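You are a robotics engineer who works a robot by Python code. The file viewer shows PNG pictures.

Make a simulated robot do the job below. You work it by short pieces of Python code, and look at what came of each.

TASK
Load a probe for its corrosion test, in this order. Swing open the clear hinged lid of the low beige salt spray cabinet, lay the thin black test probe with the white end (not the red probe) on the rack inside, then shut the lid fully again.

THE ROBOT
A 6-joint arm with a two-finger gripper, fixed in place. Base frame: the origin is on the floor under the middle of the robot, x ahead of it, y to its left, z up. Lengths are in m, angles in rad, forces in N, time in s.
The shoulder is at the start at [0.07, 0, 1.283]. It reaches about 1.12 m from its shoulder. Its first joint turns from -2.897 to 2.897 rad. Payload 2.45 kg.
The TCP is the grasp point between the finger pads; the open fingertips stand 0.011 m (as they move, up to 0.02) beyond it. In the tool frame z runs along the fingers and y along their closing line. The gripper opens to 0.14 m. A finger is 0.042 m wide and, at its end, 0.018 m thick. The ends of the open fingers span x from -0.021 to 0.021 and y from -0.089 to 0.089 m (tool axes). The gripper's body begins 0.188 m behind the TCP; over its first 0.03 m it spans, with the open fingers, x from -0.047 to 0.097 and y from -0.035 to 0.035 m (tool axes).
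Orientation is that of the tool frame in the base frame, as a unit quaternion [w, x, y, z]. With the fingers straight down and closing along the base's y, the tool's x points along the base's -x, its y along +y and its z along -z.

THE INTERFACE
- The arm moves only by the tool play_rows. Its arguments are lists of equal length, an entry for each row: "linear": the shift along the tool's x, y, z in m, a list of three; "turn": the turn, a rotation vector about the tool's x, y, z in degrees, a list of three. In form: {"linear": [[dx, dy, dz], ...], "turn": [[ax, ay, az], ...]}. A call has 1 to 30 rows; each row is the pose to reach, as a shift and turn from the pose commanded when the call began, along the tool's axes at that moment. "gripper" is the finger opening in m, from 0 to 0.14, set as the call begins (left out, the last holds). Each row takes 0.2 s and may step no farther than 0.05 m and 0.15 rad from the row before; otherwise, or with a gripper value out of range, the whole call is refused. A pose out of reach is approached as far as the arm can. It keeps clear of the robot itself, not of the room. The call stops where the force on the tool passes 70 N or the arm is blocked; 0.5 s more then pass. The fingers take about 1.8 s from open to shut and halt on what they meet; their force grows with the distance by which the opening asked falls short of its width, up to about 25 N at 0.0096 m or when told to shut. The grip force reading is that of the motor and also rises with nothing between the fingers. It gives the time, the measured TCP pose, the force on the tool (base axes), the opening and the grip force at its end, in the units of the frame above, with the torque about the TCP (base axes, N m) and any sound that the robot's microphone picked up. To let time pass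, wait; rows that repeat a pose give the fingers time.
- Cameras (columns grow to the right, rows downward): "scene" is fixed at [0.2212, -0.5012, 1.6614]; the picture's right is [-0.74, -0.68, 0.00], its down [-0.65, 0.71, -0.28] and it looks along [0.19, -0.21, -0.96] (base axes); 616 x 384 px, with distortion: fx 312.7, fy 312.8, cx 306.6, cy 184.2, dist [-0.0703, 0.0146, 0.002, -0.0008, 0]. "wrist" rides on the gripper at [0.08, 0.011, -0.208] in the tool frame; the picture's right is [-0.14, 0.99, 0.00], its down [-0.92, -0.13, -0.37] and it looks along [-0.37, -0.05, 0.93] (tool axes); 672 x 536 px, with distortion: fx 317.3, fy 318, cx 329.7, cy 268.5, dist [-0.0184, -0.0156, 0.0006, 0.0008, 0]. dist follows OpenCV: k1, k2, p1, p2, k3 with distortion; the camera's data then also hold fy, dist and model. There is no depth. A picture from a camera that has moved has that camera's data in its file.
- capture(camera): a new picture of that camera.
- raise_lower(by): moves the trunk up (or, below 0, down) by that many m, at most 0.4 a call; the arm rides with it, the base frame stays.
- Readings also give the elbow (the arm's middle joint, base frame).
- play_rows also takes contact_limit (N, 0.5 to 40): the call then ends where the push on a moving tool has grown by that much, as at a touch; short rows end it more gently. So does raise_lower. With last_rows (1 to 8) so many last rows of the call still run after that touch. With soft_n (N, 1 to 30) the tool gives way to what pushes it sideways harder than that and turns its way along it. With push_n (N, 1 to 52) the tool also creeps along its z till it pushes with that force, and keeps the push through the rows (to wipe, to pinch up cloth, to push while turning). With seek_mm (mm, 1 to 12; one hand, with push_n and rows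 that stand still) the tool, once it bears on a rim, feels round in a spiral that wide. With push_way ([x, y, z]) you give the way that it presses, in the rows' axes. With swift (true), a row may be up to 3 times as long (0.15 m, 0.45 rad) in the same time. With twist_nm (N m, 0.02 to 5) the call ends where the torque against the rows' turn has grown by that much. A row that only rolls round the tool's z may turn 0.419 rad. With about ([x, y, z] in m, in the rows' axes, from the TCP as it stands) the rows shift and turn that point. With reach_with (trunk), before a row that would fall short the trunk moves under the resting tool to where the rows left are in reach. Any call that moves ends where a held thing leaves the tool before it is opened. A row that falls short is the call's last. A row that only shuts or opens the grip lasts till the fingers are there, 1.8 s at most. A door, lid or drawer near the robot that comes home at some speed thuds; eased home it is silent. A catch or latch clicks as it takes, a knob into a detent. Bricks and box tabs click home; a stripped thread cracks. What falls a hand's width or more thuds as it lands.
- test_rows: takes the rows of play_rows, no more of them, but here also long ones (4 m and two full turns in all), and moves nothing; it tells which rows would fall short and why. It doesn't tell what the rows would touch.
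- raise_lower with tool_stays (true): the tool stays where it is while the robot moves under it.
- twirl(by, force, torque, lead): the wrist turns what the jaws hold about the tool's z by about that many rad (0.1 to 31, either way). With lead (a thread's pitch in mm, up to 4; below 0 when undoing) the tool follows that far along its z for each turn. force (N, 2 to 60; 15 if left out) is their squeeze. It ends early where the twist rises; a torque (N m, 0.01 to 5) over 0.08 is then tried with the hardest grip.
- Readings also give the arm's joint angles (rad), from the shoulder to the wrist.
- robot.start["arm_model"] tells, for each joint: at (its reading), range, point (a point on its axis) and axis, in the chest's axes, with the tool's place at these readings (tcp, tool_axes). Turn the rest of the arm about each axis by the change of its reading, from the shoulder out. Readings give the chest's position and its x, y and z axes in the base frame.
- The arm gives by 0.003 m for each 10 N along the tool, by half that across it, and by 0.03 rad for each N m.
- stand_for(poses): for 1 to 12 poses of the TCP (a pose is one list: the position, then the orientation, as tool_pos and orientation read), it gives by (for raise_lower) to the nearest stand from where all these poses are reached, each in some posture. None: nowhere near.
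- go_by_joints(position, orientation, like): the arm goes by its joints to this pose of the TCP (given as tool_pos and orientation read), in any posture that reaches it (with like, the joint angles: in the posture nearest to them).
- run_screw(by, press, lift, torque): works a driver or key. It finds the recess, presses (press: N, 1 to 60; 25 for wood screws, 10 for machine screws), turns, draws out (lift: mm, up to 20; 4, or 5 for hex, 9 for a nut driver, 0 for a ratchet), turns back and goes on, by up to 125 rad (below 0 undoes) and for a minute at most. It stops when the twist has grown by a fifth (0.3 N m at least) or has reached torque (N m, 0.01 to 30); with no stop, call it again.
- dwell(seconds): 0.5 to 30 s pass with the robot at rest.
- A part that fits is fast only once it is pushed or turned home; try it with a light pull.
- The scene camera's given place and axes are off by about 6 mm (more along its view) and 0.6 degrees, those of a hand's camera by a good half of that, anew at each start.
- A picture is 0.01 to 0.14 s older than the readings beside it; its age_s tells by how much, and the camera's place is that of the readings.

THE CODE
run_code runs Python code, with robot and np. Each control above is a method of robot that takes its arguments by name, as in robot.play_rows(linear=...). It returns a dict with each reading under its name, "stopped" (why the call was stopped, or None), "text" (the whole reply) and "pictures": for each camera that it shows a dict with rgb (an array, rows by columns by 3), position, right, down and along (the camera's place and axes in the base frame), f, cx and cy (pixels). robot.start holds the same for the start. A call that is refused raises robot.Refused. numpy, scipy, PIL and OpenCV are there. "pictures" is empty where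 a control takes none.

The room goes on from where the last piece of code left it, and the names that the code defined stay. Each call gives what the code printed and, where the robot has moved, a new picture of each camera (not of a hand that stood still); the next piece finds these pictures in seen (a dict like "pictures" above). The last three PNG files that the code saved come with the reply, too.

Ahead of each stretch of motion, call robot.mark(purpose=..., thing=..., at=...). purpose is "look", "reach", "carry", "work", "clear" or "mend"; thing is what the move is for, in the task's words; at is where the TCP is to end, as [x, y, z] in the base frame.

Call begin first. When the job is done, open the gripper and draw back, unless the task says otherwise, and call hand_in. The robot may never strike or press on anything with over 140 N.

Request:
begin()

```text
The code runs in /workdir/runs/start0.
time_s: 0.0
tool_pos: [0.3169, -0.4687, 1.4575]
orientation: [0.0, 0.0, 1.0, 0.0]
contact_force: [-0.5, 0.1, 0.4]
moment: [0.03, -0.01, -0.03]
width: 0.1402
grip_force: 0.1
joint angles: [1.086, 0.297, 0.0, 1.093, 0.0, 1.752, -1.086]
elbow: [0.1447, -0.1414, 1.6705]
trunk travel left (down, up): [-0.093, 0.137]
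chest position: [0.04, 0.0007, 1.2837]
chest axes: [[1.0, 0.0004, 0.0], [-0.0004, 1.0, 0.0], [0.0, 0.0, 1.0]]
at 0 s; pictures: scene, wrist
```

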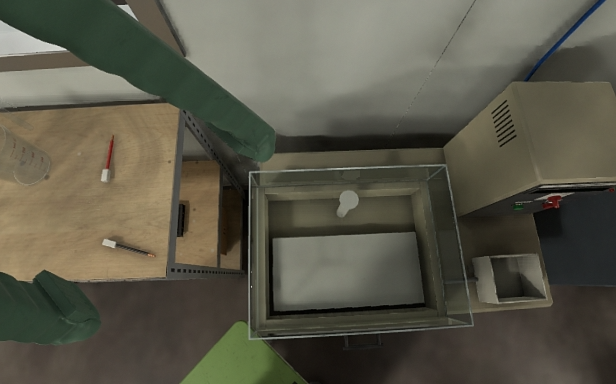

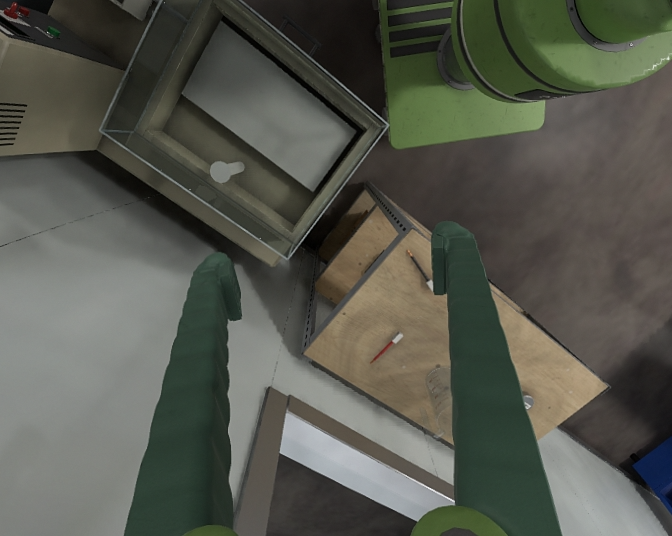

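```python
import cv2, pickle, os
from PIL import Image
print(robot.start.keys())
for k,v in robot.start.items():
    if k not in ('pictures',): print(k, v)
P0 = robot.start['pictures']
for c,p in P0.items():
    print(c, {k:v for k,v in p.items() if k!='rgb'})
def up(p, name, box=None, s=3):
    im = p['rgb']
    if box: im = im[box[1]:box[3], box[0]:box[2]]
    im = cv2.resize(im, None, fx=s, fy=s, interpolation=cv2.INTER_CUBIC)
    Image.fromarray(im).save(name)
up(P0['scene'],'s.png',None,3)
up(P0['wrist'],'w.png',None,2.5)
print(os.getcwd())
```

```text
dict_keys(['stopped', 'text', 'time_s', 'tool_pos', 'orientation', 'contact_force', 'moment', 'width', 'grip_force', 'joint angles', 'elbow', 'trunk travel left (down, up)', 'chest position', 'chest axes', 'pictures', 'arm_model'])
stopped None
text time_s: 0.0
tool_pos: [0.3169, -0.4687, 1.4575]
orientation: [0.0, 0.0, 1.0, 0.0]
contact_force: [-0.5, 0.1, 0.4]
moment: [0.03, -0.01, -0.03]
width: 0.1402
grip_force: 0.1
joint angles: [1.086, 0.297, 0.0, 1.093, 0.0, 1.752, -1.086]
elbow: [0.1447, -0.1414, 1.6705]
trunk travel left (down, up): [-0.093, 0.137]
chest position: [0.04, 0.0007, 1.2837]
chest axes: [[1.0, 0.0004, 0.0], [-0.0004, 1.0, 0.0], [0.0, 0.0, 1.0]]
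time_s 0.0
tool_pos [0.3169, -0.4687, 1.4575]
orientation [0.0, 0.0, 1.0, 0.0]
contact_force [-0.5, 0.1, 0.4]
moment [0.03, -0.01, -0.03]
width 0.1402
grip_force 0.1
joint angles [1.086, 0.297, 0.0, 1.093, 0.0, 1.752, -1.086]
elbow [0.1447, -0.1414, 1.6705]
trunk travel left (down, up) [-0.093, 0.137]
chest position [0.04, 0.0007, 1.2837]
chest axes [[1.0, 0.0004, 0.0], [-0.0004, 1.0, 0.0], [0.0, 0.0, 1.0]]
arm_model {'at': [1.08594, 0.2974, 0.0, 1.09258, 0.0, 1.75161, -1.08629], 'range': [[-2.86234, 2.86234], [-1.46608, 2.05949], [0.0, 0.0], [0.03491, 2.56563], [-2.86234, 2.86234], [-2.00713, 2.00713], [-3.00197, 3.00197]], 'point': [[0.03, 0.0, -0.175], [0.03, 0.0, 0.0], [0.047, -0.0324, 0.1193], [0.1047, -0.1417, 0.386], [0.1576, -0.2423, 0.4475], [0.2774, -0.4696, 0.4945], [0.2774, -0.4696, 0.4245]], 'axis': [[0.0, 0.0, -1.0], [0.8848, 0.4661, 0.0], [0.0, 0.0, 0.0], [0.8848, 0.4661, 0.0], [0.4585, -0.8703, 0.1799], [0.8848, 0.4661, -0.0001], [0.0, -0.0001, -1.0]], 'slides': [False, False, False, False, False, False, False], 'tcp': [0.2774, -0.4696, 0.1745], 'tool_axes': [[-1.0, -0.0004, 0.0], [-0.0004, 1.0, -0.0001], [0.0, -0.0001, -1.0]]}
scene {'position': array([ 0.2212, -0.5012,  1.6614]), 'right': array([-0.7364, -0.6765,  0.    ]), 'down': array([-0.6496,  0.7072, -0.2792]), 'along': array([ 0.1889, -0.2056, -0.9602]), 'f': 312.7, 'cx': 306.6, 'cy': 184.2, 'fy': 312.8, 'dist': array([-0.0703,  0.0146,  0.002 , -0.0008,  0.    ]), 'model': 'radial', 'age_s': 0.025}
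wrist {'position': array([ 0.2379, -0.4582,  1.6652]), 'right': array([1.363e-01, 9.907e-01, 4.000e-04]), 'down': array([ 0.9208, -0.1269,  0.369 ]), 'along': array([ 0.3656, -0.05  , -0.9294]), 'f': 317.3, 'cx': 329.7, 'cy': 268.5, 'fy': 318.0, 'dist': array([-0.0184, -0.0156,  0.0006,  0.0008,  0.    ]), 'model': 'radial', 'age_s': 0.048}
/workdir/runs/start0
at 0 s; pictures: s.png, w.png
```

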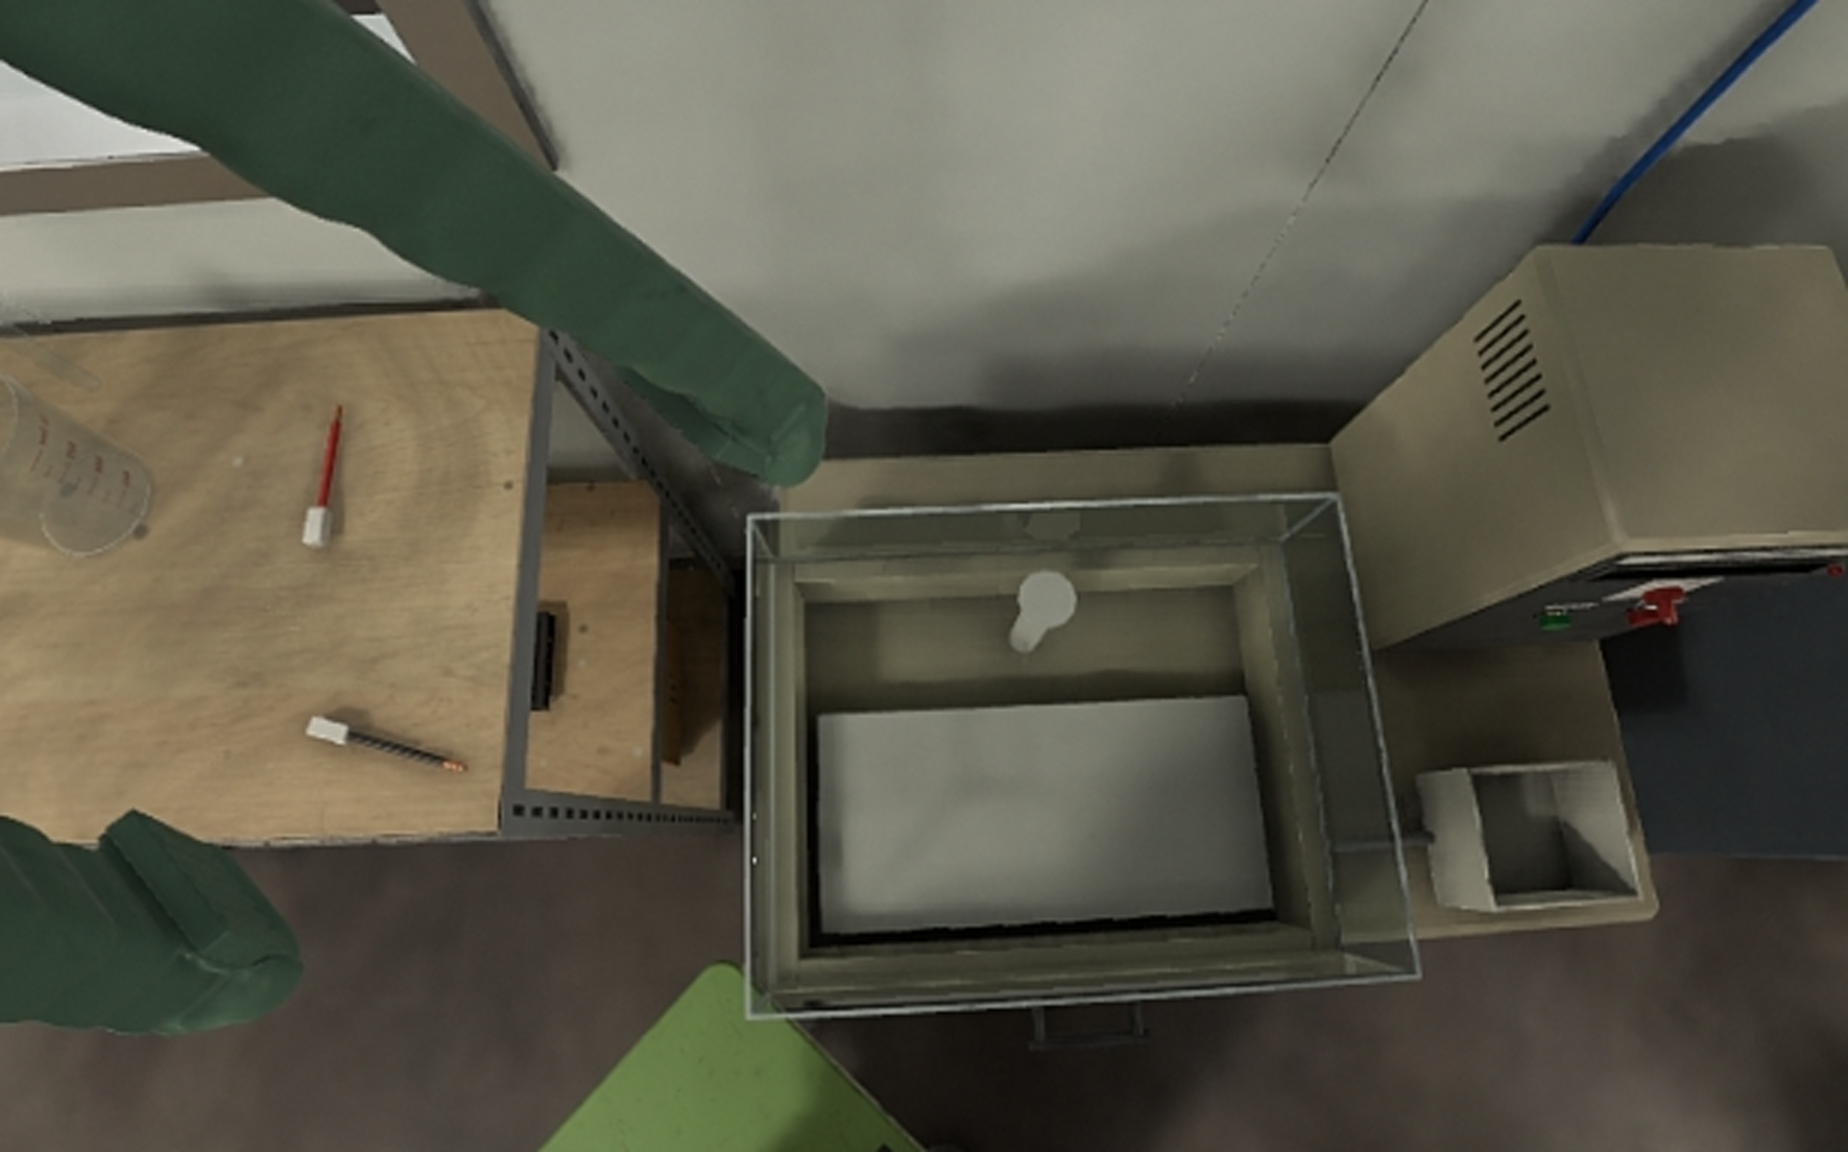

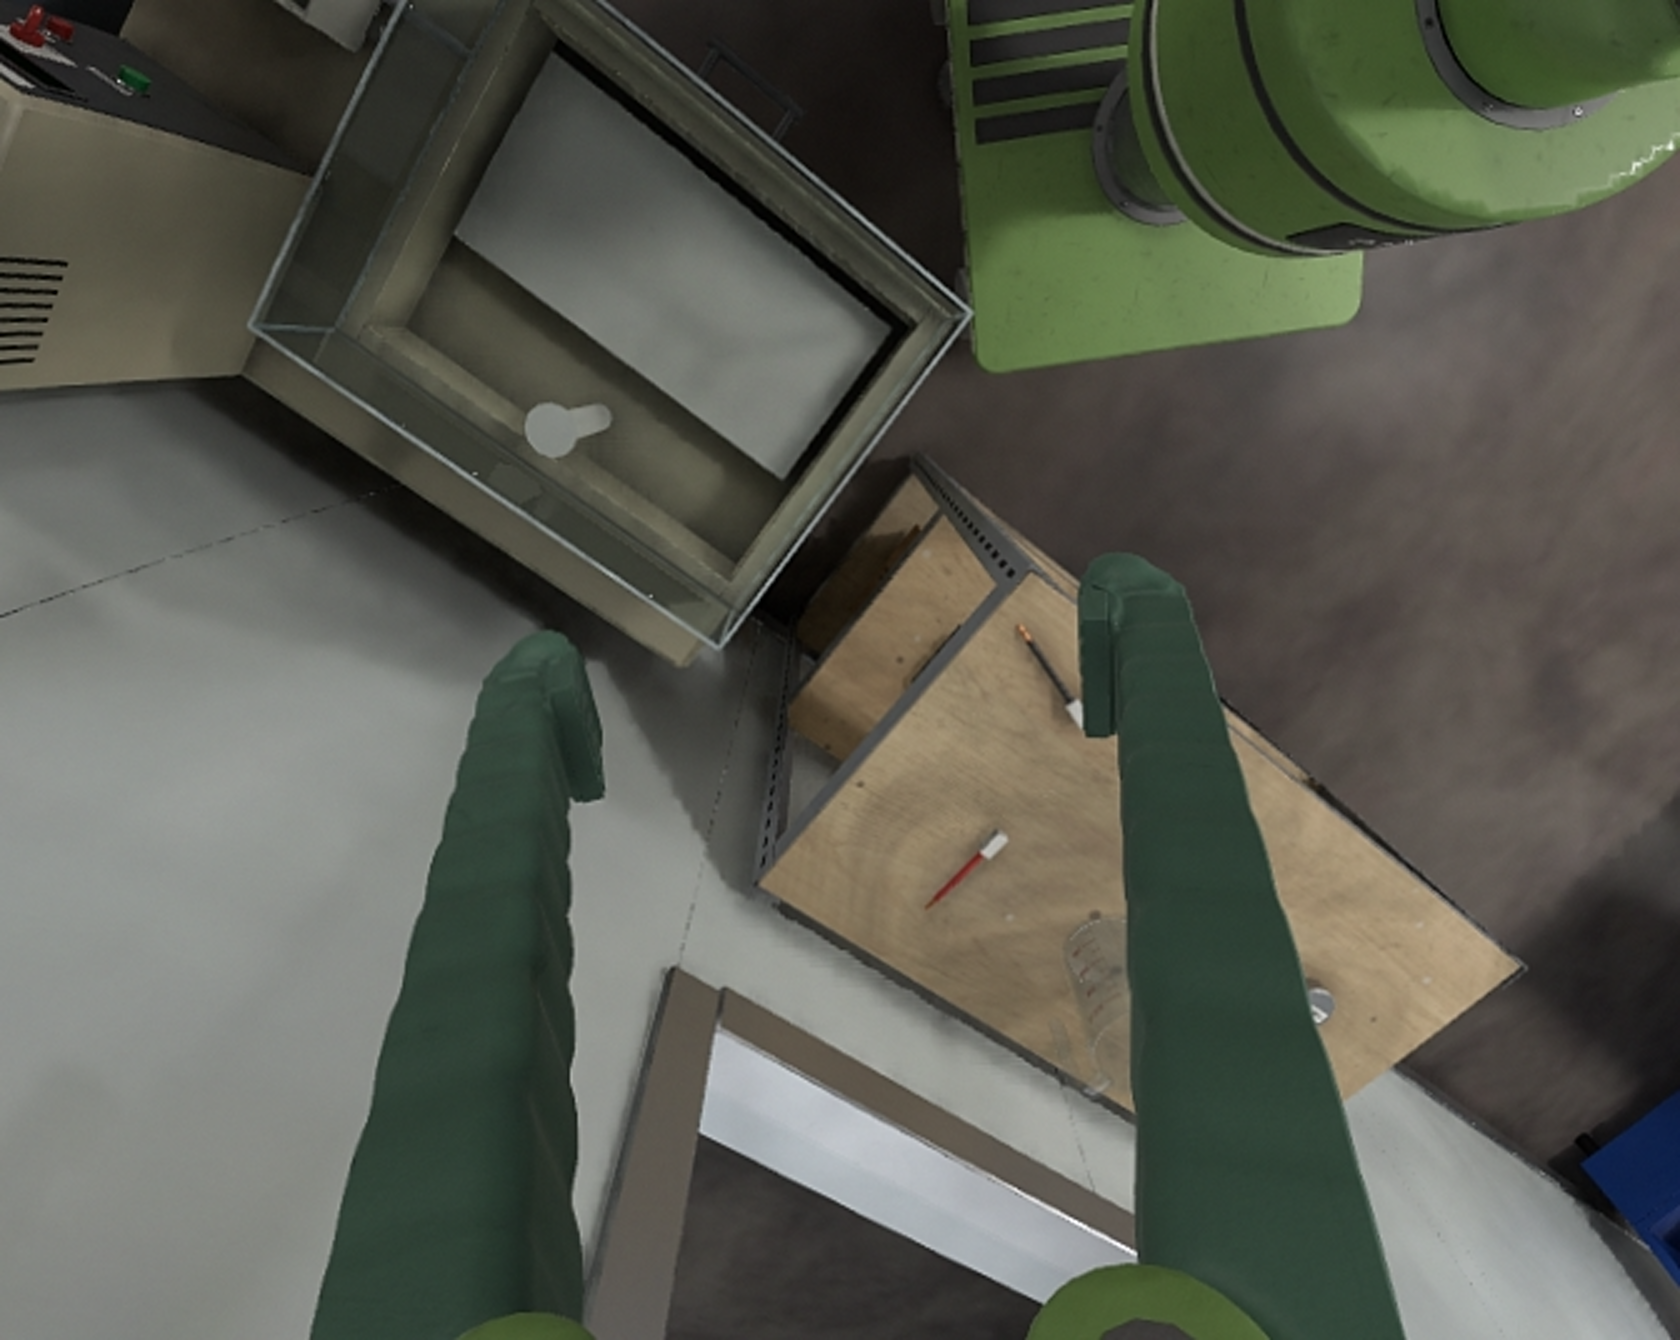

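```python
from scipy.spatial.transform import Rotation as Rot
np.set_printoptions(precision=4, suppress=True)
def K(p): return np.array([[p['f'],0,p['cx']],[0,p['fy'],p['cy']],[0,0,1.]])
def ray(p,u,v):
    n = cv2.undistortPointsIter(np.array([[[u,v]]],float),K(p),np.array(p['dist'],float),None,None,(3,50,1e-9))[0,0]
    d = n[0]*np.array(p['right'])+n[1]*np.array(p['down'])+np.array(p['along'])
    return np.array(p['position']), d/np.linalg.norm(d)
def atz(p,u,v,z):
    o,d = ray(p,u,v); return o+d*(z-o[2])/d[2]
def proj(p,X):
    X=np.atleast_2d(np.array(X,float))-np.array(p['position'])
    C=np.stack([X@np.array(p['right']),X@np.array(p['down']),X@np.array(p['along'])],1)
    return cv2.projectPoints(C,np.zeros(3),np.zeros(3),K(p),np.array(p['dist'],float))[0][:,0]
def tri(obs):
    A=np.zeros((3,3));b=np.zeros(3)
    for p,u,v in obs:
        o,d=ray(p,u,v);M=np.eye(3)-np.outer(d,d);A+=M;b+=M@o
    X=np.linalg.solve(A,b)
    return X,[np.round(proj(p,X)[0]-[u,v],1) for p,u,v in obs]
def px(x,y,s,box=(0,0)): return ((x+.5)/s-.5+box[0],(y+.5)/s-.5+box[1])
S0=P0['scene'];W0=P0['wrist']
pairs={'lidFL':((750,1016),(969,314)),'lidBL':((750,517),(719,647)),'lidBR':((1338,494),(251,326)),'probe tip':((465,769),(1020,626)),'redtip':((339,405),(927,908)),'redend':((315,545),(1003,835)),
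'rackBL':((819,715),(784,481)),'rackBR':((1246,696),(455,235)),'rackFL':((822,933),(893,326)),'rackFR':((1272,908),(556,53)),'noz':((1047,598),(551,429)),'hL':((1030,1047),(802,113)),'hR':((1150,1040),(709,43))}
for k,(a,b) in pairs.items():
    print(k,tri([(S0,*px(*a,3)),(W0,*px(*b,2.5))]))
print('floor wall', atz(S0,*px(830,408,3),0),atz(S0,*px(1370,402,3),0))
print('post foot', atz(S0,*px(735,820,3),0), atz(W0,*px(917,458,2.5),0))
for z in (.6,.7,.8,.9,1.0):
    print(z,'post top',atz(S0,*px(502,833,3),z), atz(W0,*px(1030,568,2.5),z))
up(S0,'a.png',(300,290,480,384),8)
up(W0,'b.png',(240,0,400,140),8)
up(S0,'c.png',(230,130,480,250),6)
```

```text
lidFL (array([ 0.2225, -0.3579,  1.0833]), [array([-0.4, -0.7]), array([ 0.2, -0.9])])
lidBL (array([ 0.4343, -0.5684,  1.083 ]), [array([-0.1, -0.3]), array([ 0. , -0.3])])
lidBR (array([ 0.1625, -0.8284,  1.1087]), [array([-0.3, -0.4]), array([-0. , -0.6])])
probe tip (array([ 0.4528, -0.3326,  1.0723]), [array([-0.2, -0.4]), array([ 0.1, -0.4])])
redtip (array([ 0.7227, -0.429 ,  1.0609]), [array([0.1, 0.2]), array([-0.1,  0.2])])
redend (array([ 0.643 , -0.3563,  1.0726]), [array([-0.2, -0.4]), array([ 0.1, -0.4])])
rackBL (array([ 0.3357, -0.5089,  0.9315]), [array([-0.2, -0.3]), array([ 0.1, -0.4])])
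rackBR (array([ 0.108 , -0.7285,  0.9808]), [array([-0.3, -0.5]), array([-0. , -0.7])])
rackFL (array([ 0.222 , -0.3998,  0.9598]), [array([0.1, 0.3]), array([-0.1,  0.3])])
rackFR (array([-0.0044, -0.6284,  0.9553]), [array([-0.1, -0.2]), array([-0. , -0.3])])
noz (array([ 0.2578, -0.6633,  1.0627]), [array([-0.1, -0.2]), array([ 0. , -0.2])])
hL (array([ 0.0919, -0.4527,  1.0768]), [array([-0.1, -0.1]), array([ 0. , -0.2])])
hR (array([ 0.0511, -0.5021,  1.0974]), [array([-0.8, -1.2]), array([ 0. , -1.8])])
floor wall [ 0.8763 -0.9543  0.    ] [ 0.106  -1.6878  0.    ]
post foot [ 0.4611 -0.2916  0.    ] [ 0.4533 -0.2975  0.    ]
0.6 post top [ 0.5533 -0.1805  0.6   ] [ 0.5432 -0.2153  0.6   ]
0.7 post top [ 0.522  -0.2107  0.7   ] [ 0.5145 -0.2381  0.7   ]
0.8 post top [ 0.4908 -0.2409  0.8   ] [ 0.4859 -0.2609  0.8   ]
0.9 post top [ 0.4595 -0.2712  0.9   ] [ 0.4572 -0.2837  0.9   ]
1.0 post top [ 0.4282 -0.3014  1.    ] [ 0.4285 -0.3065  1.    ]
at 0 s; pictures: a.png, b.png, c.png
```

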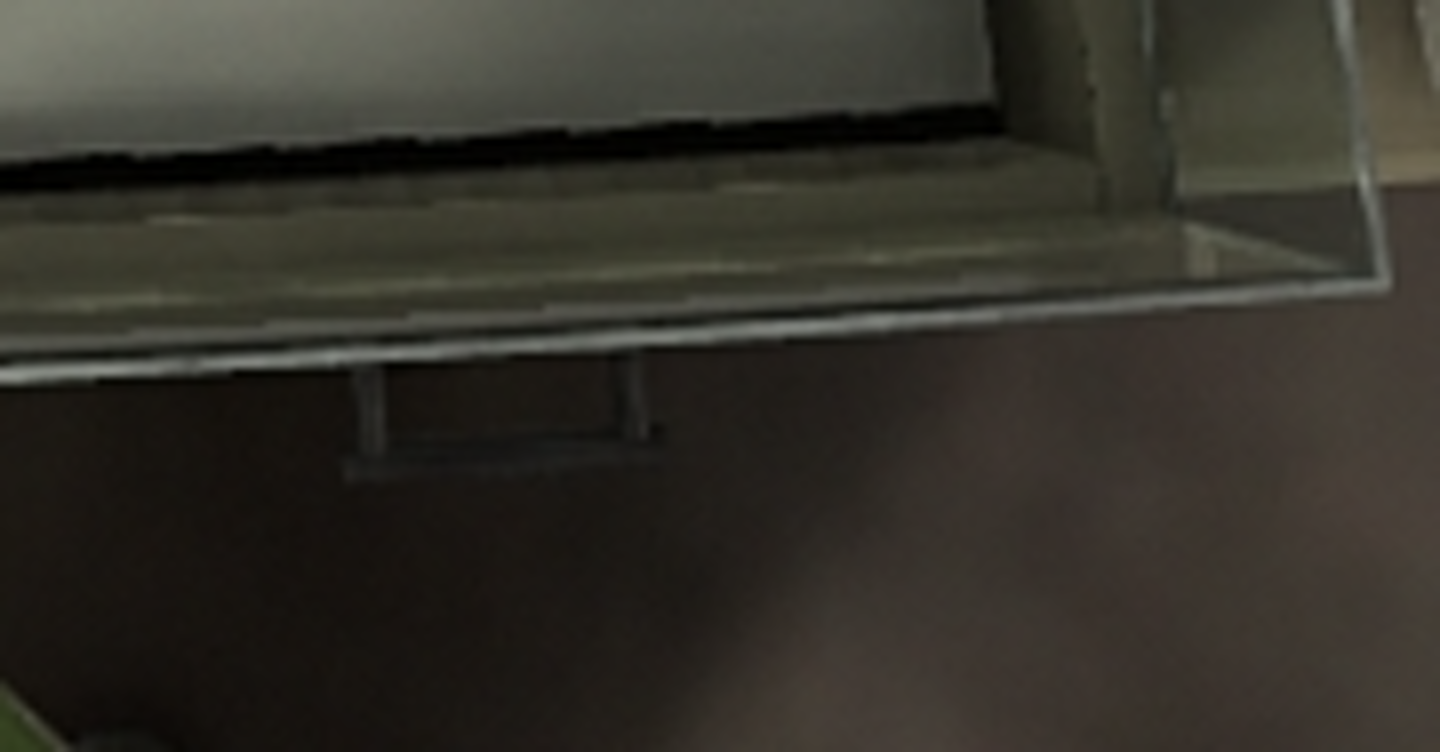

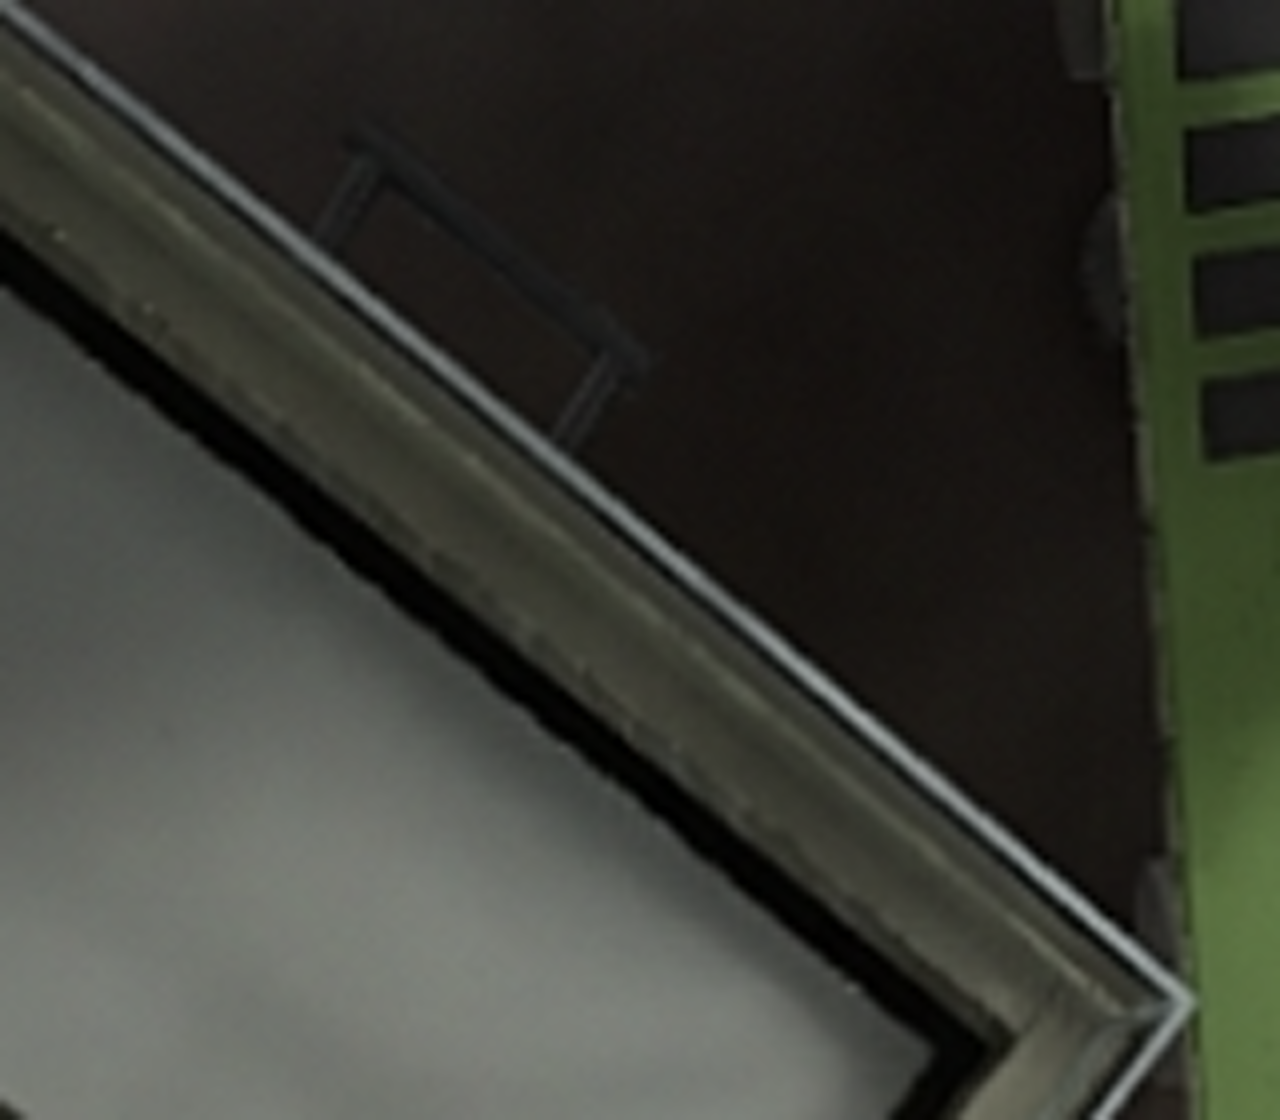

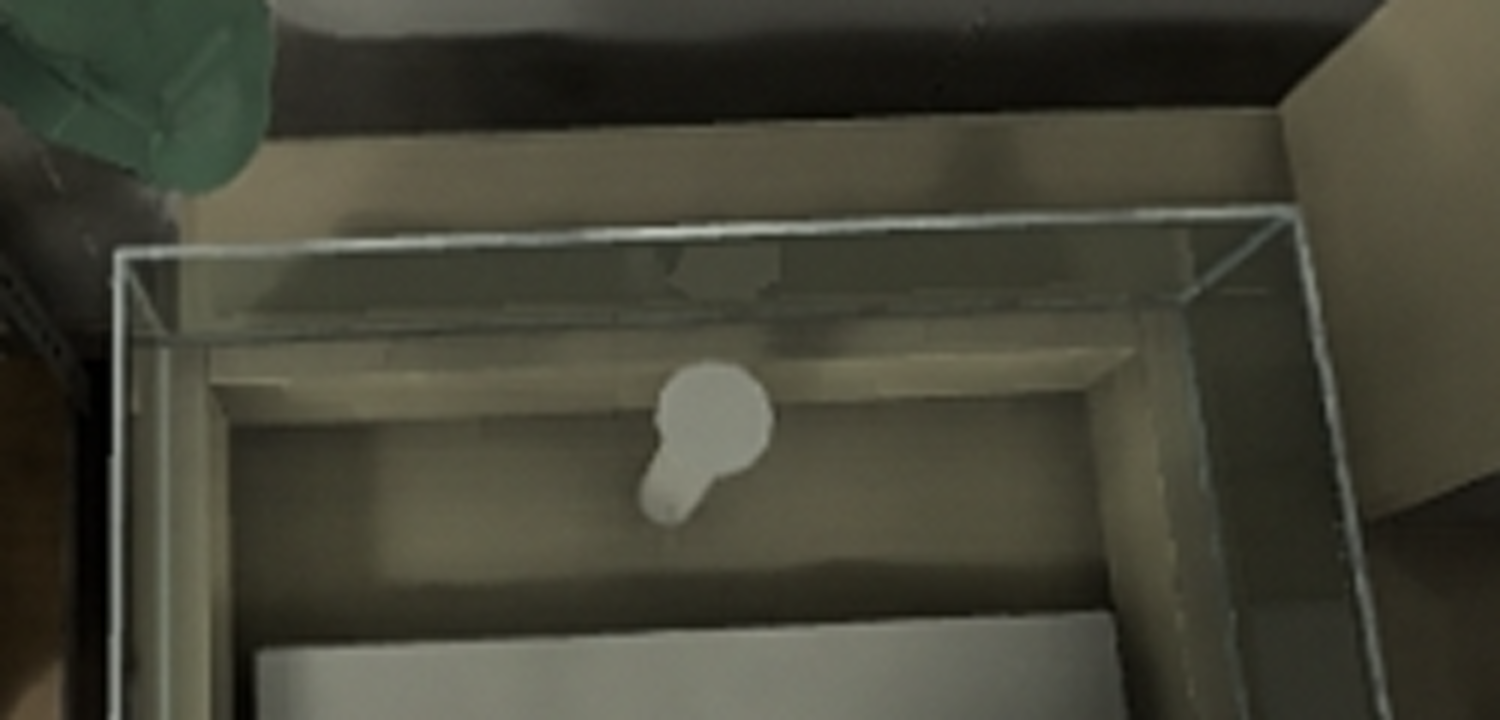

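```python
from scipy.spatial.transform import Slerp
from scipy.optimize import least_squares
Z=np.array([0,0,1.])
def q2R(q): return Rot.from_quat([q[1],q[2],q[3],q[0]]).as_matrix()
def R2q(R):
    q=Rot.from_matrix(R).as_quat(); return [q[3],q[0],q[1],q[2]]
cmd=[np.array(robot.start['tool_pos']),q2R(robot.start['orientation'])]
last=robot.start
def rows(poses,base=None):
    p0,R0=base or cmd
    return dict(linear=[(R0.T@(p-p0)).tolist() for p,R in poses],turn=[np.degrees(Rot.from_matrix(R0.T@R).as_rotvec()).tolist() for p,R in poses])
def show(r):
    print({k:r[k] for k in r if k not in('pictures','text','chest axes','arm_model')})
def play(poses,**kw):
    global cmd,last
    r=robot.play_rows(**rows(poses),**kw); last=r
    if r['stopped']: cmd=[np.array(r['tool_pos']),q2R(r['orientation'])]
    else: cmd=[poses[-1][0].copy(),poses[-1][1].copy()]
    print(r['text']); print('err',np.array(r['tool_pos'])-poses[-1][0], np.degrees(Rot.from_matrix(q2R(r['orientation'])@poses[-1][1].T).as_rotvec()))
    return r
def ease(n):
    t=np.arange(1,n+1)/n; return (1-np.cos(np.pi*t))/2
def path(ctrl,R1,step=0.042,rstep=0.12,base=None,nmin=3):
    # Bezier from the commanded pose through control points, eased
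    p0,R0=base or cmd
    from math import comb
    C=np.array([p0]+list(ctrl)); m=len(C)-1
    t=np.linspace(0,1,400)
    B=sum(comb(m,i)*((1-t)**(m-i)*t**i)[:,None]*C[i] for i in range(m+1))
    s=np.r_[0,np.cumsum(np.linalg.norm(np.diff(B,axis=0),axis=1))]
    rv=Rot.from_matrix(R0.T@R1).as_rotvec()
    n=max(nmin,int(np.ceil(np.pi/2*max(s[-1]/step,np.linalg.norm(rv)/rstep))))
    return [(np.array([np.interp(e*s[-1],s,B[:,k]) for k in range(3)]),R0@Rot.from_rotvec(rv*e).as_matrix()) for e in ease(n)]
AM=robot.start['arm_model']
def fk(q,chest=None):
    chest=np.array(chest if chest is not None else last['chest position'])
    R=np.eye(3);t=np.zeros(3);pts=[]
    for i in range(7):
        a=np.array(AM['axis'][i]);p=np.array(AM['point'][i])
        pts.append(R@p+t+chest)
        Ri=Rot.from_rotvec(a*(q[i]-AM['at'][i])).as_matrix()
        t=R@(p-Ri@p)+t;R=R@Ri
    return R@np.array(AM['tcp'])+t+chest,R@np.array(AM['tool_axes']).T,pts
def ik(p,R,q0,chest=None):
    idx=[0,1,3,4,5,6]
    def f(x):
        q=np.zeros(7);q[idx]=x;P,RR,_=fk(q,chest)
        return np.r_[P-p,0.3*Rot.from_matrix(RR@R.T).as_rotvec()]
    s=least_squares(f,np.array(q0)[idx]);q=np.zeros(7);q[idx]=s.x
    return q,np.linalg.norm(s.fun)
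def ikpath(poses,q0=None,every=3,chest=None):
    q=np.array(q0 if q0 is not None else last['joint angles'])
    for i,(p,R) in enumerate(poses):
        q,e=ik(p,R,q,chest)
        if i%every==0 or i==len(poses)-1: print(i,p.round(3),q.round(2),round(e,4),'elbow',fk(q,chest)[2][3].round(2),'wrist',fk(q,chest)[2][5].round(2))
    return q
c=[atz(S0,*px(*a,3),0.92) for a in [(750,1016),(750,517),(1338,494),(1419,975)]]
print(c)
for i in range(4):
    d=c[(i+1)%4]-c[i];print(np.linalg.norm(d),np.degrees(np.arctan2(d[1],d[0])))
yaw=np.radians(-45)
b=np.array([np.cos(yaw),np.sin(yaw),0]); r_=np.cross(b,Z)
def Rphi(phi):
    z=np.cos(np.radians(phi))*b-np.sin(np.radians(phi))*Z
    return np.stack([r_,np.cross(z,r_),z],1)
H=np.array([0.02,-0.469,0.88])
R1=Rphi(45); p1=H-0.22*R1[:,2]
pa=path([np.array([0.05,-0.46,1.33]),p1],R1)
print(len(pa),p1); ikpath(pa)
print(robot.test_rows(**rows(pa))['text'])
```

```text
[array([ 0.2212, -0.3169,  0.92  ]), array([ 0.4935, -0.587 ,  0.92  ]), array([ 0.1413, -0.9396,  0.92  ]), array([-0.1297, -0.6711,  0.92  ])]
0.3835832466689566 -44.75926297418561
0.49840079566296647 -134.97373226247257
0.3814666057530252 135.27198843176282
0.4986054343241529 45.26959035899423
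23 [-0.09   -0.359   1.0356]
0 [ 0.314 -0.469  1.456] [ 1.09  0.29  0.    1.11 -0.    1.74 -1.09] 0.0 elbow [ 0.14 -0.14  1.67] wrist [ 0.31 -0.47  1.78]
3 [ 0.277 -0.467  1.437] [ 1.15  0.18  0.    1.31  0.    1.59 -1.21] 0.0 elbow [ 0.12 -0.1   1.69] wrist [ 0.27 -0.45  1.76]
6 [ 0.205 -0.46   1.393] [ 1.31  0.    0.    1.65  0.04  1.32 -1.47] 0.0 elbow [ 0.08 -0.04  1.7 ] wrist [ 0.18 -0.41  1.71]
9 [ 0.117 -0.446  1.323] [ 1.58 -0.14  0.    2.01  0.2   1.01 -1.97] 0.0 elbow [0.07 0.02 1.7 ] wrist [ 0.07 -0.36  1.63]
12 [ 0.034 -0.422  1.234] [ 1.95 -0.13  0.    2.3   0.58  0.79 -2.79] 0.0 elbow [0.08 0.01 1.7 ] wrist [-0.05 -0.3   1.52]
15 [-0.03  -0.395  1.144] [ 2.29  0.1   0.    2.43  0.97  0.78 -3.67] 0.0 elbow [ 0.02 -0.06  1.69] wrist [-0.15 -0.25  1.4 ]
18 [-0.071 -0.372  1.074] [ 2.49  0.37  0.    2.41  1.11  0.83 -4.19] 0.0 elbow [-0.08 -0.11  1.66] wrist [-0.22 -0.22  1.31]
21 [-0.089 -0.36   1.038] [ 2.58  0.51  0.    2.37  1.12  0.87 -4.38] 0.0 elbow [-0.13 -0.13  1.63] wrist [-0.25 -0.2   1.27]
22 [-0.09  -0.359  1.036] [ 2.58  0.52  0.    2.37  1.12  0.87 -4.39] 0.0 elbow [-0.14 -0.13  1.62] wrist [-0.25 -0.2   1.26]
would fall short: row 14, 15, 16, 17, 18, 19, 20, 21, 22, 23 (row 14: joint 6 at its end (1 is at the shoulder); short by 0.009 m and 0.017 rad; another posture of the arm reaches the last pose; with reach_with the robot looks for a place from which the rows are in reach)
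at 0 s; pictures: scene, wrist
```

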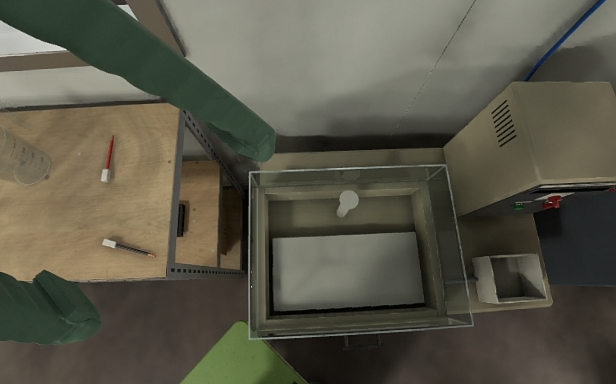

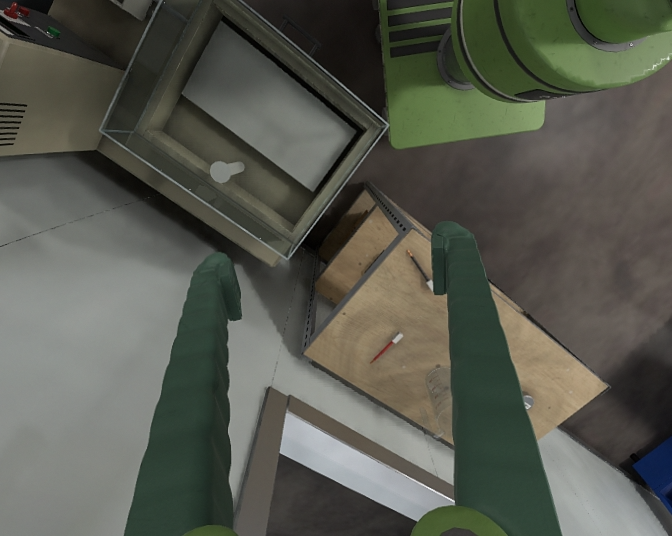

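```python
yaw=np.radians(-44.8)
b=np.array([np.cos(yaw),np.sin(yaw),0]); r_=np.cross(b,Z)
def Rphi(phi):
    z=np.cos(np.radians(phi))*b-np.sin(np.radians(phi))*Z
    return np.stack([-r_,np.cross(z,-r_),z],1)
R1=Rphi(42); p1=H-0.20*R1[:,2]
pa=path([np.array([0.0,-0.48,1.36]),p1],R1,rstep=0.135)
print(len(pa),p1); q1=ikpath(pa)
print(robot.test_rows(**rows(pa))['text'])
hg=H+0.43*b-0.06*Z
def arc(th,H,hg): 
    return hg+Rot.from_rotvec(-r_*np.radians(th)).apply(H-hg)
for f0,f1 in [(30,60),(42,60),(10,60)]:
    print(f0,f1)
    ar=[(arc(t,H,hg),Rphi(f0+(f1-f0)*t/110)) for t in np.linspace(0,110,12)]
    ikpath(ar,q1,1)
```

```text
29 [-0.0855 -0.3643  1.0138]
0 [ 0.315 -0.469  1.457] [ 1.09  0.29  0.    1.1   0.    1.75 -1.08] 0.0 elbow [ 0.14 -0.14  1.67] wrist [ 0.31 -0.47  1.78]
3 [ 0.289 -0.469  1.448] [ 1.17  0.25  0.    1.19  0.05  1.7  -1.06] 0.0 elbow [ 0.13 -0.13  1.68] wrist [ 0.27 -0.47  1.77]
6 [ 0.235 -0.469  1.426] [ 1.33  0.18  0.    1.35  0.14  1.62 -1.02] 0.0 elbow [ 0.1  -0.11  1.69] wrist [ 0.19 -0.48  1.74]
9 [ 0.162 -0.466  1.387] [ 1.56  0.12  0.    1.55  0.28  1.5  -1.  ] 0.0 elbow [ 0.07 -0.09  1.69] wrist [ 0.08 -0.47  1.69]
12 [ 0.086 -0.455  1.326] [ 1.83  0.1   0.    1.77  0.43  1.37 -1.  ] 0.0 elbow [ 0.05 -0.08  1.69] wrist [-0.05 -0.45  1.62]
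15 [ 0.019 -0.436  1.249] [ 2.08  0.15  0.    1.98  0.59  1.23 -1.04] 0.0 elbow [ 0.02 -0.09  1.69] wrist [-0.15 -0.39  1.52]
18 [-0.03  -0.413  1.167] [ 2.29  0.26  0.    2.15  0.76  1.09 -1.1 ] 0.0 elbow [-0.03 -0.11  1.67] wrist [-0.21 -0.33  1.41]
21 [-0.061 -0.39   1.094] [ 2.44  0.41  0.    2.27  0.94  0.98 -1.2 ] 0.0 elbow [-0.09 -0.13  1.65] wrist [-0.24 -0.26  1.32]
24 [-0.078 -0.373  1.041] [ 2.54  0.54  0.    2.33  1.1   0.92 -1.3 ] 0.0 elbow [-0.14 -0.14  1.62] wrist [-0.25 -0.22  1.26]
27 [-0.085 -0.365  1.016] [ 2.59  0.61  0.    2.35  1.18  0.89 -1.35] 0.0 elbow [-0.16 -0.14  1.6 ] wrist [-0.25 -0.2   1.23]
28 [-0.085 -0.364  1.014] [ 2.59  0.62  0.    2.35  1.19  0.89 -1.35] 0.0 elbow [-0.16 -0.14  1.6 ] wrist [-0.25 -0.2   1.23]
every row is in reach
30 60
0 [ 0.02  -0.469  0.88 ] [ 2.3   1.13  0.    2.18  1.71  1.06 -1.76] 0.0 elbow [-0.19 -0.29  1.43] wrist [-0.18 -0.27  1.04]
1 [ 0.032 -0.481  0.954] [ 2.24  0.9   0.    2.29  1.72  1.01 -1.63] 0.0 elbow [-0.15 -0.27  1.51] wrist [-0.16 -0.29  1.13]
2 [ 0.053 -0.502  1.023] [ 2.14  0.67  0.    2.35  1.7   0.93 -1.42] 0.0 elbow [-0.08 -0.24  1.59] wrist [-0.13 -0.32  1.21]
3 [ 0.082 -0.531  1.087] [ 2.01  0.48  0.    2.33  1.63  0.84 -1.14] 0.0 elbow [-0.03 -0.21  1.63] wrist [-0.1  -0.35  1.28]
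4 [ 0.119 -0.567  1.142] [ 1.87  0.36  0.    2.24  1.51  0.74 -0.82] 0.0 elbow [ 0.02 -0.17  1.66] wrist [-0.05 -0.4   1.35]
5 [ 0.162 -0.61   1.188] [ 1.73  0.31  0.    2.1   1.32  0.65 -0.46] 0.0 elbow [ 0.04 -0.16  1.67] wrist [-0.   -0.45  1.41]
6 [ 0.209 -0.657  1.222] [ 1.61  0.34  0.    1.9   1.08  0.61 -0.08] 0.0 elbow [ 0.06 -0.18  1.66] wrist [ 0.05 -0.5   1.45]
7 [ 0.261 -0.708  1.245] [1.5  0.43 0.   1.67 0.81 0.63 0.28] 0.0 elbow [ 0.09 -0.21  1.64] wrist [ 0.11 -0.56  1.49]
8 [ 0.314 -0.761  1.254] [1.41 0.57 0.   1.38 0.59 0.71 0.59] 0.0 elbow [ 0.11 -0.26  1.61] wrist [ 0.17 -0.62  1.51]
9 [ 0.368 -0.814  1.25 ] [1.33 0.78 0.   1.01 0.41 0.86 0.83] 0.0 elbow [ 0.15 -0.31  1.55] wrist [ 0.24 -0.68  1.51]
10 [ 0.42  -0.866  1.233] [1.27 1.2  0.   0.2  0.27 1.23 1.05] 0.0034 elbow [ 0.19 -0.38  1.4 ] wrist [ 0.3  -0.74  1.5 ]
11 [ 0.469 -0.915  1.204] [1.23 1.26 0.   0.2  0.23 1.09 1.1 ] 0.0499 elbow [ 0.21 -0.38  1.37] wrist [ 0.34 -0.74  1.45]
42 60
0 [ 0.02  -0.469  0.88 ] [ 2.2   0.99  0.    2.25  1.81  0.86 -1.69] 0.0 elbow [-0.15 -0.3   1.48] wrist [-0.15 -0.3   1.09]
1 [ 0.032 -0.481  0.954] [ 2.14  0.77  0.    2.32  1.74  0.8  -1.5 ] 0.0 elbow [-0.1  -0.27  1.56] wrist [-0.13 -0.32  1.17]
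2 [ 0.053 -0.502  1.023] [ 2.05  0.56  0.    2.34  1.63  0.74 -1.22] 0.0 elbow [-0.05 -0.23  1.61] wrist [-0.11 -0.34  1.25]
3 [ 0.082 -0.531  1.087] [ 1.93  0.41  0.    2.29  1.47  0.68 -0.89] 0.0 elbow [-0.   -0.19  1.65] wrist [-0.07 -0.38  1.32]
4 [ 0.119 -0.567  1.142] [ 1.81  0.32  0.    2.18  1.27  0.63 -0.53] 0.0 elbow [ 0.03 -0.16  1.67] wrist [-0.03 -0.42  1.38]
5 [ 0.162 -0.61   1.188] [ 1.69  0.3   0.    2.03  1.05  0.62 -0.17] 0.0 elbow [ 0.05 -0.16  1.67] wrist [ 0.02 -0.47  1.43]
6 [ 0.209 -0.657  1.222] [1.57 0.35 0.   1.83 0.84 0.63 0.17] 0.0 elbow [ 0.07 -0.18  1.66] wrist [ 0.07 -0.52  1.47]
7 [ 0.261 -0.708  1.245] [1.47 0.45 0.   1.59 0.64 0.69 0.46] 0.0 elbow [ 0.09 -0.22  1.64] wrist [ 0.13 -0.57  1.5 ]
8 [ 0.314 -0.761  1.254] [1.39 0.6  0.   1.31 0.49 0.78 0.69] 0.0 elbow [ 0.12 -0.26  1.61] wrist [ 0.18 -0.63  1.52]
9 [ 0.368 -0.814  1.25 ] [1.33 0.8  0.   0.94 0.36 0.92 0.88] 0.0 elbow [ 0.15 -0.32  1.54] wrist [ 0.24 -0.69  1.52]
10 [ 0.42  -0.866  1.233] [1.27 1.2  0.   0.2  0.26 1.24 1.06] 0.0071 elbow [ 0.19 -0.38  1.4 ] wrist [ 0.3  -0.74  1.5 ]
11 [ 0.469 -0.915  1.204] [1.23 1.26 0.   0.2  0.23 1.09 1.1 ] 0.0499 elbow [ 0.21 -0.38  1.37] wrist [ 0.34 -0.74  1.45]
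10 60
0 [ 0.02  -0.469  0.88 ] [ 2.41  1.39  0.    1.98  1.56  1.39 -1.8 ] 0.0 elbow [-0.24 -0.28  1.32] wrist [-0.2  -0.25  0.94]
1 [ 0.032 -0.481  0.954] [ 2.35  1.14  0.    2.17  1.62  1.32 -1.75] 0.0 elbow [-0.21 -0.28  1.42] wrist [-0.19 -0.26  1.03]
2 [ 0.053 -0.502  1.023] [ 2.25  0.89  0.    2.3   1.69  1.24 -1.62] 0.0 elbow [-0.15 -0.27  1.51] wrist [-0.16 -0.29  1.13]
3 [ 0.082 -0.531  1.087] [ 2.11  0.65  0.    2.34  1.75  1.13 -1.42] 0.0 elbow [-0.08 -0.24  1.59] wrist [-0.13 -0.32  1.22]
4 [ 0.119 -0.567  1.142] [ 1.96  0.47  0.    2.31  1.75  0.97 -1.16] 0.0 elbow [-0.01 -0.21  1.64] wrist [-0.08 -0.37  1.29]
5 [ 0.162 -0.61   1.188] [ 1.8   0.36  0.    2.19  1.66  0.8  -0.85] 0.0 elbow [ 0.03 -0.18  1.66] wrist [-0.03 -0.42  1.36]
6 [ 0.209 -0.657  1.222] [ 1.66  0.35  0.    2.01  1.46  0.66 -0.49] 0.0 elbow [ 0.05 -0.18  1.66] wrist [ 0.03 -0.48  1.42]
7 [ 0.261 -0.708  1.245] [ 1.53  0.42  0.    1.77  1.15  0.59 -0.06] 0.0 elbow [ 0.08 -0.2   1.65] wrist [ 0.09 -0.54  1.46]
8 [ 0.314 -0.761  1.254] [1.43 0.55 0.   1.48 0.8  0.62 0.38] 0.0 elbow [ 0.11 -0.25  1.62] wrist [ 0.16 -0.61  1.49]
9 [ 0.368 -0.814  1.25 ] [1.35 0.74 0.   1.11 0.51 0.76 0.73] 0.0 elbow [ 0.14 -0.3   1.56] wrist [ 0.22 -0.67  1.5 ]
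10 [ 0.42  -0.866  1.233] [1.28 1.11 0.   0.39 0.31 1.11 1.01] 0.0 elbow [ 0.18 -0.37  1.43] wrist [ 0.29 -0.74  1.5 ]
11 [ 0.469 -0.915  1.204] [1.23 1.26 0.   0.2  0.23 1.09 1.1 ] 0.0499 elbow [ 0.21 -0.38  1.37] wrist [ 0.34 -0.74  1.45]
at 0 s; pictures: scene, wrist
```

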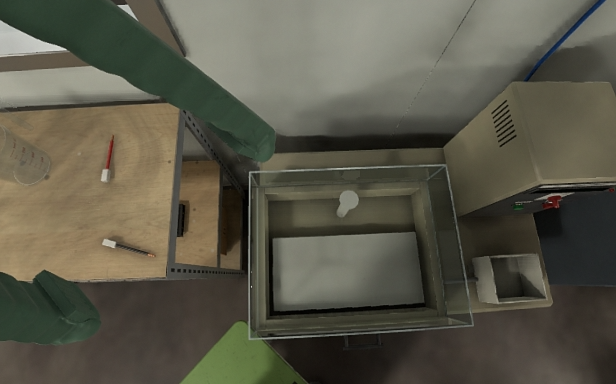

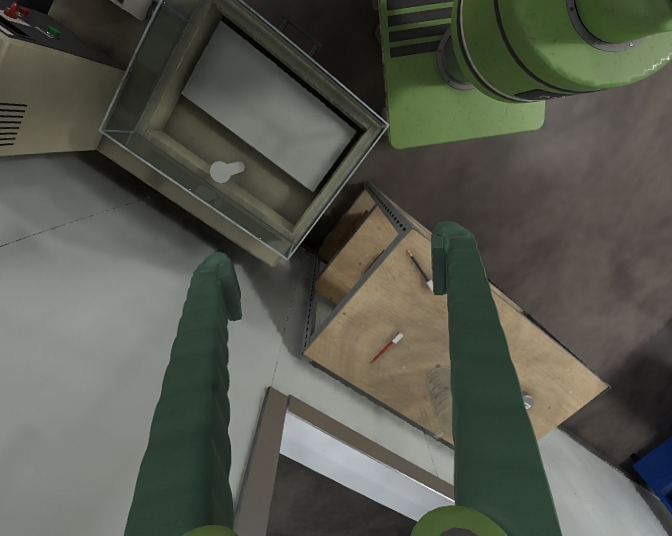

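```python
robot.mark(purpose="reach",thing="handle of the clear hinged lid",at=p1.tolist())
r=play(pa,gripper=0.06)
```

```text
time_s: 6.3
tool_pos: [-0.0856, -0.3663, 1.0138]
orientation: [0.378, 0.842, 0.352, 0.155]
contact_force: [0.2, 0.7, -0.2]
moment: [0.0, -0.02, 0.01]
width: 0.0596
grip_force: 0.0
joint angles: [2.594, 0.62, 0.0, 2.349, 1.194, 0.894, -1.36]
elbow: [-0.1642, -0.1435, 1.5949]
joints allow a turn about the tool's z of: [4.363, -1.571]
trunk travel left (down, up): [-0.093, 0.137]
chest position: [0.0398, 0.0006, 1.2837]
chest axes: [[1.0, 0.0, 0.0001], [0.0, 1.0, 0.0001], [-0.0001, -0.0001, 1.0]]
err [-0.0001 -0.002  -0.    ] [-0.3705  0.0409  0.0449]
at 6 s; pictures: scene, wrist
```

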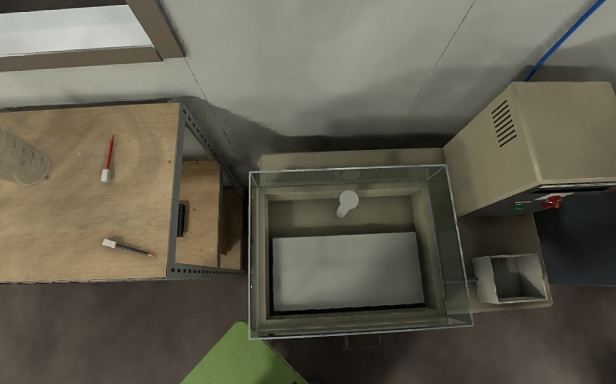

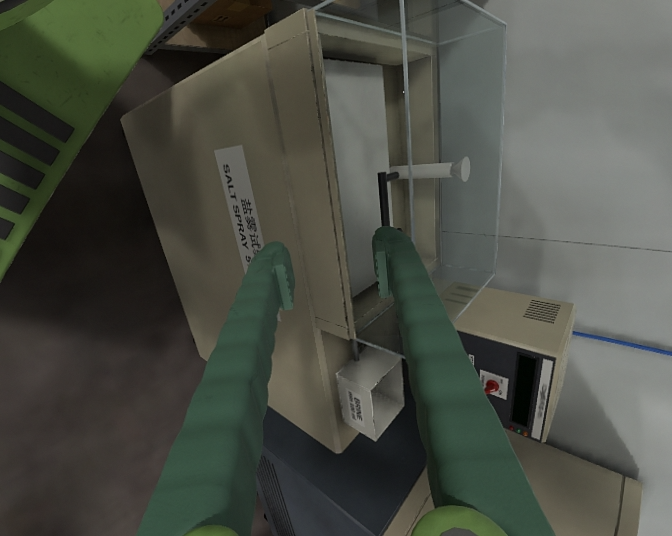

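```python
S1=seen['scene'];W1=seen['wrist']
up(W1,'a.png',(290,0,530,200),6)
up(W1,'b.png',(290,150,530,370),6)
up(W1,'c.png',(360,155,430,245),14)
```

```text
at 6 s; pictures: a.png, b.png, c.png
```

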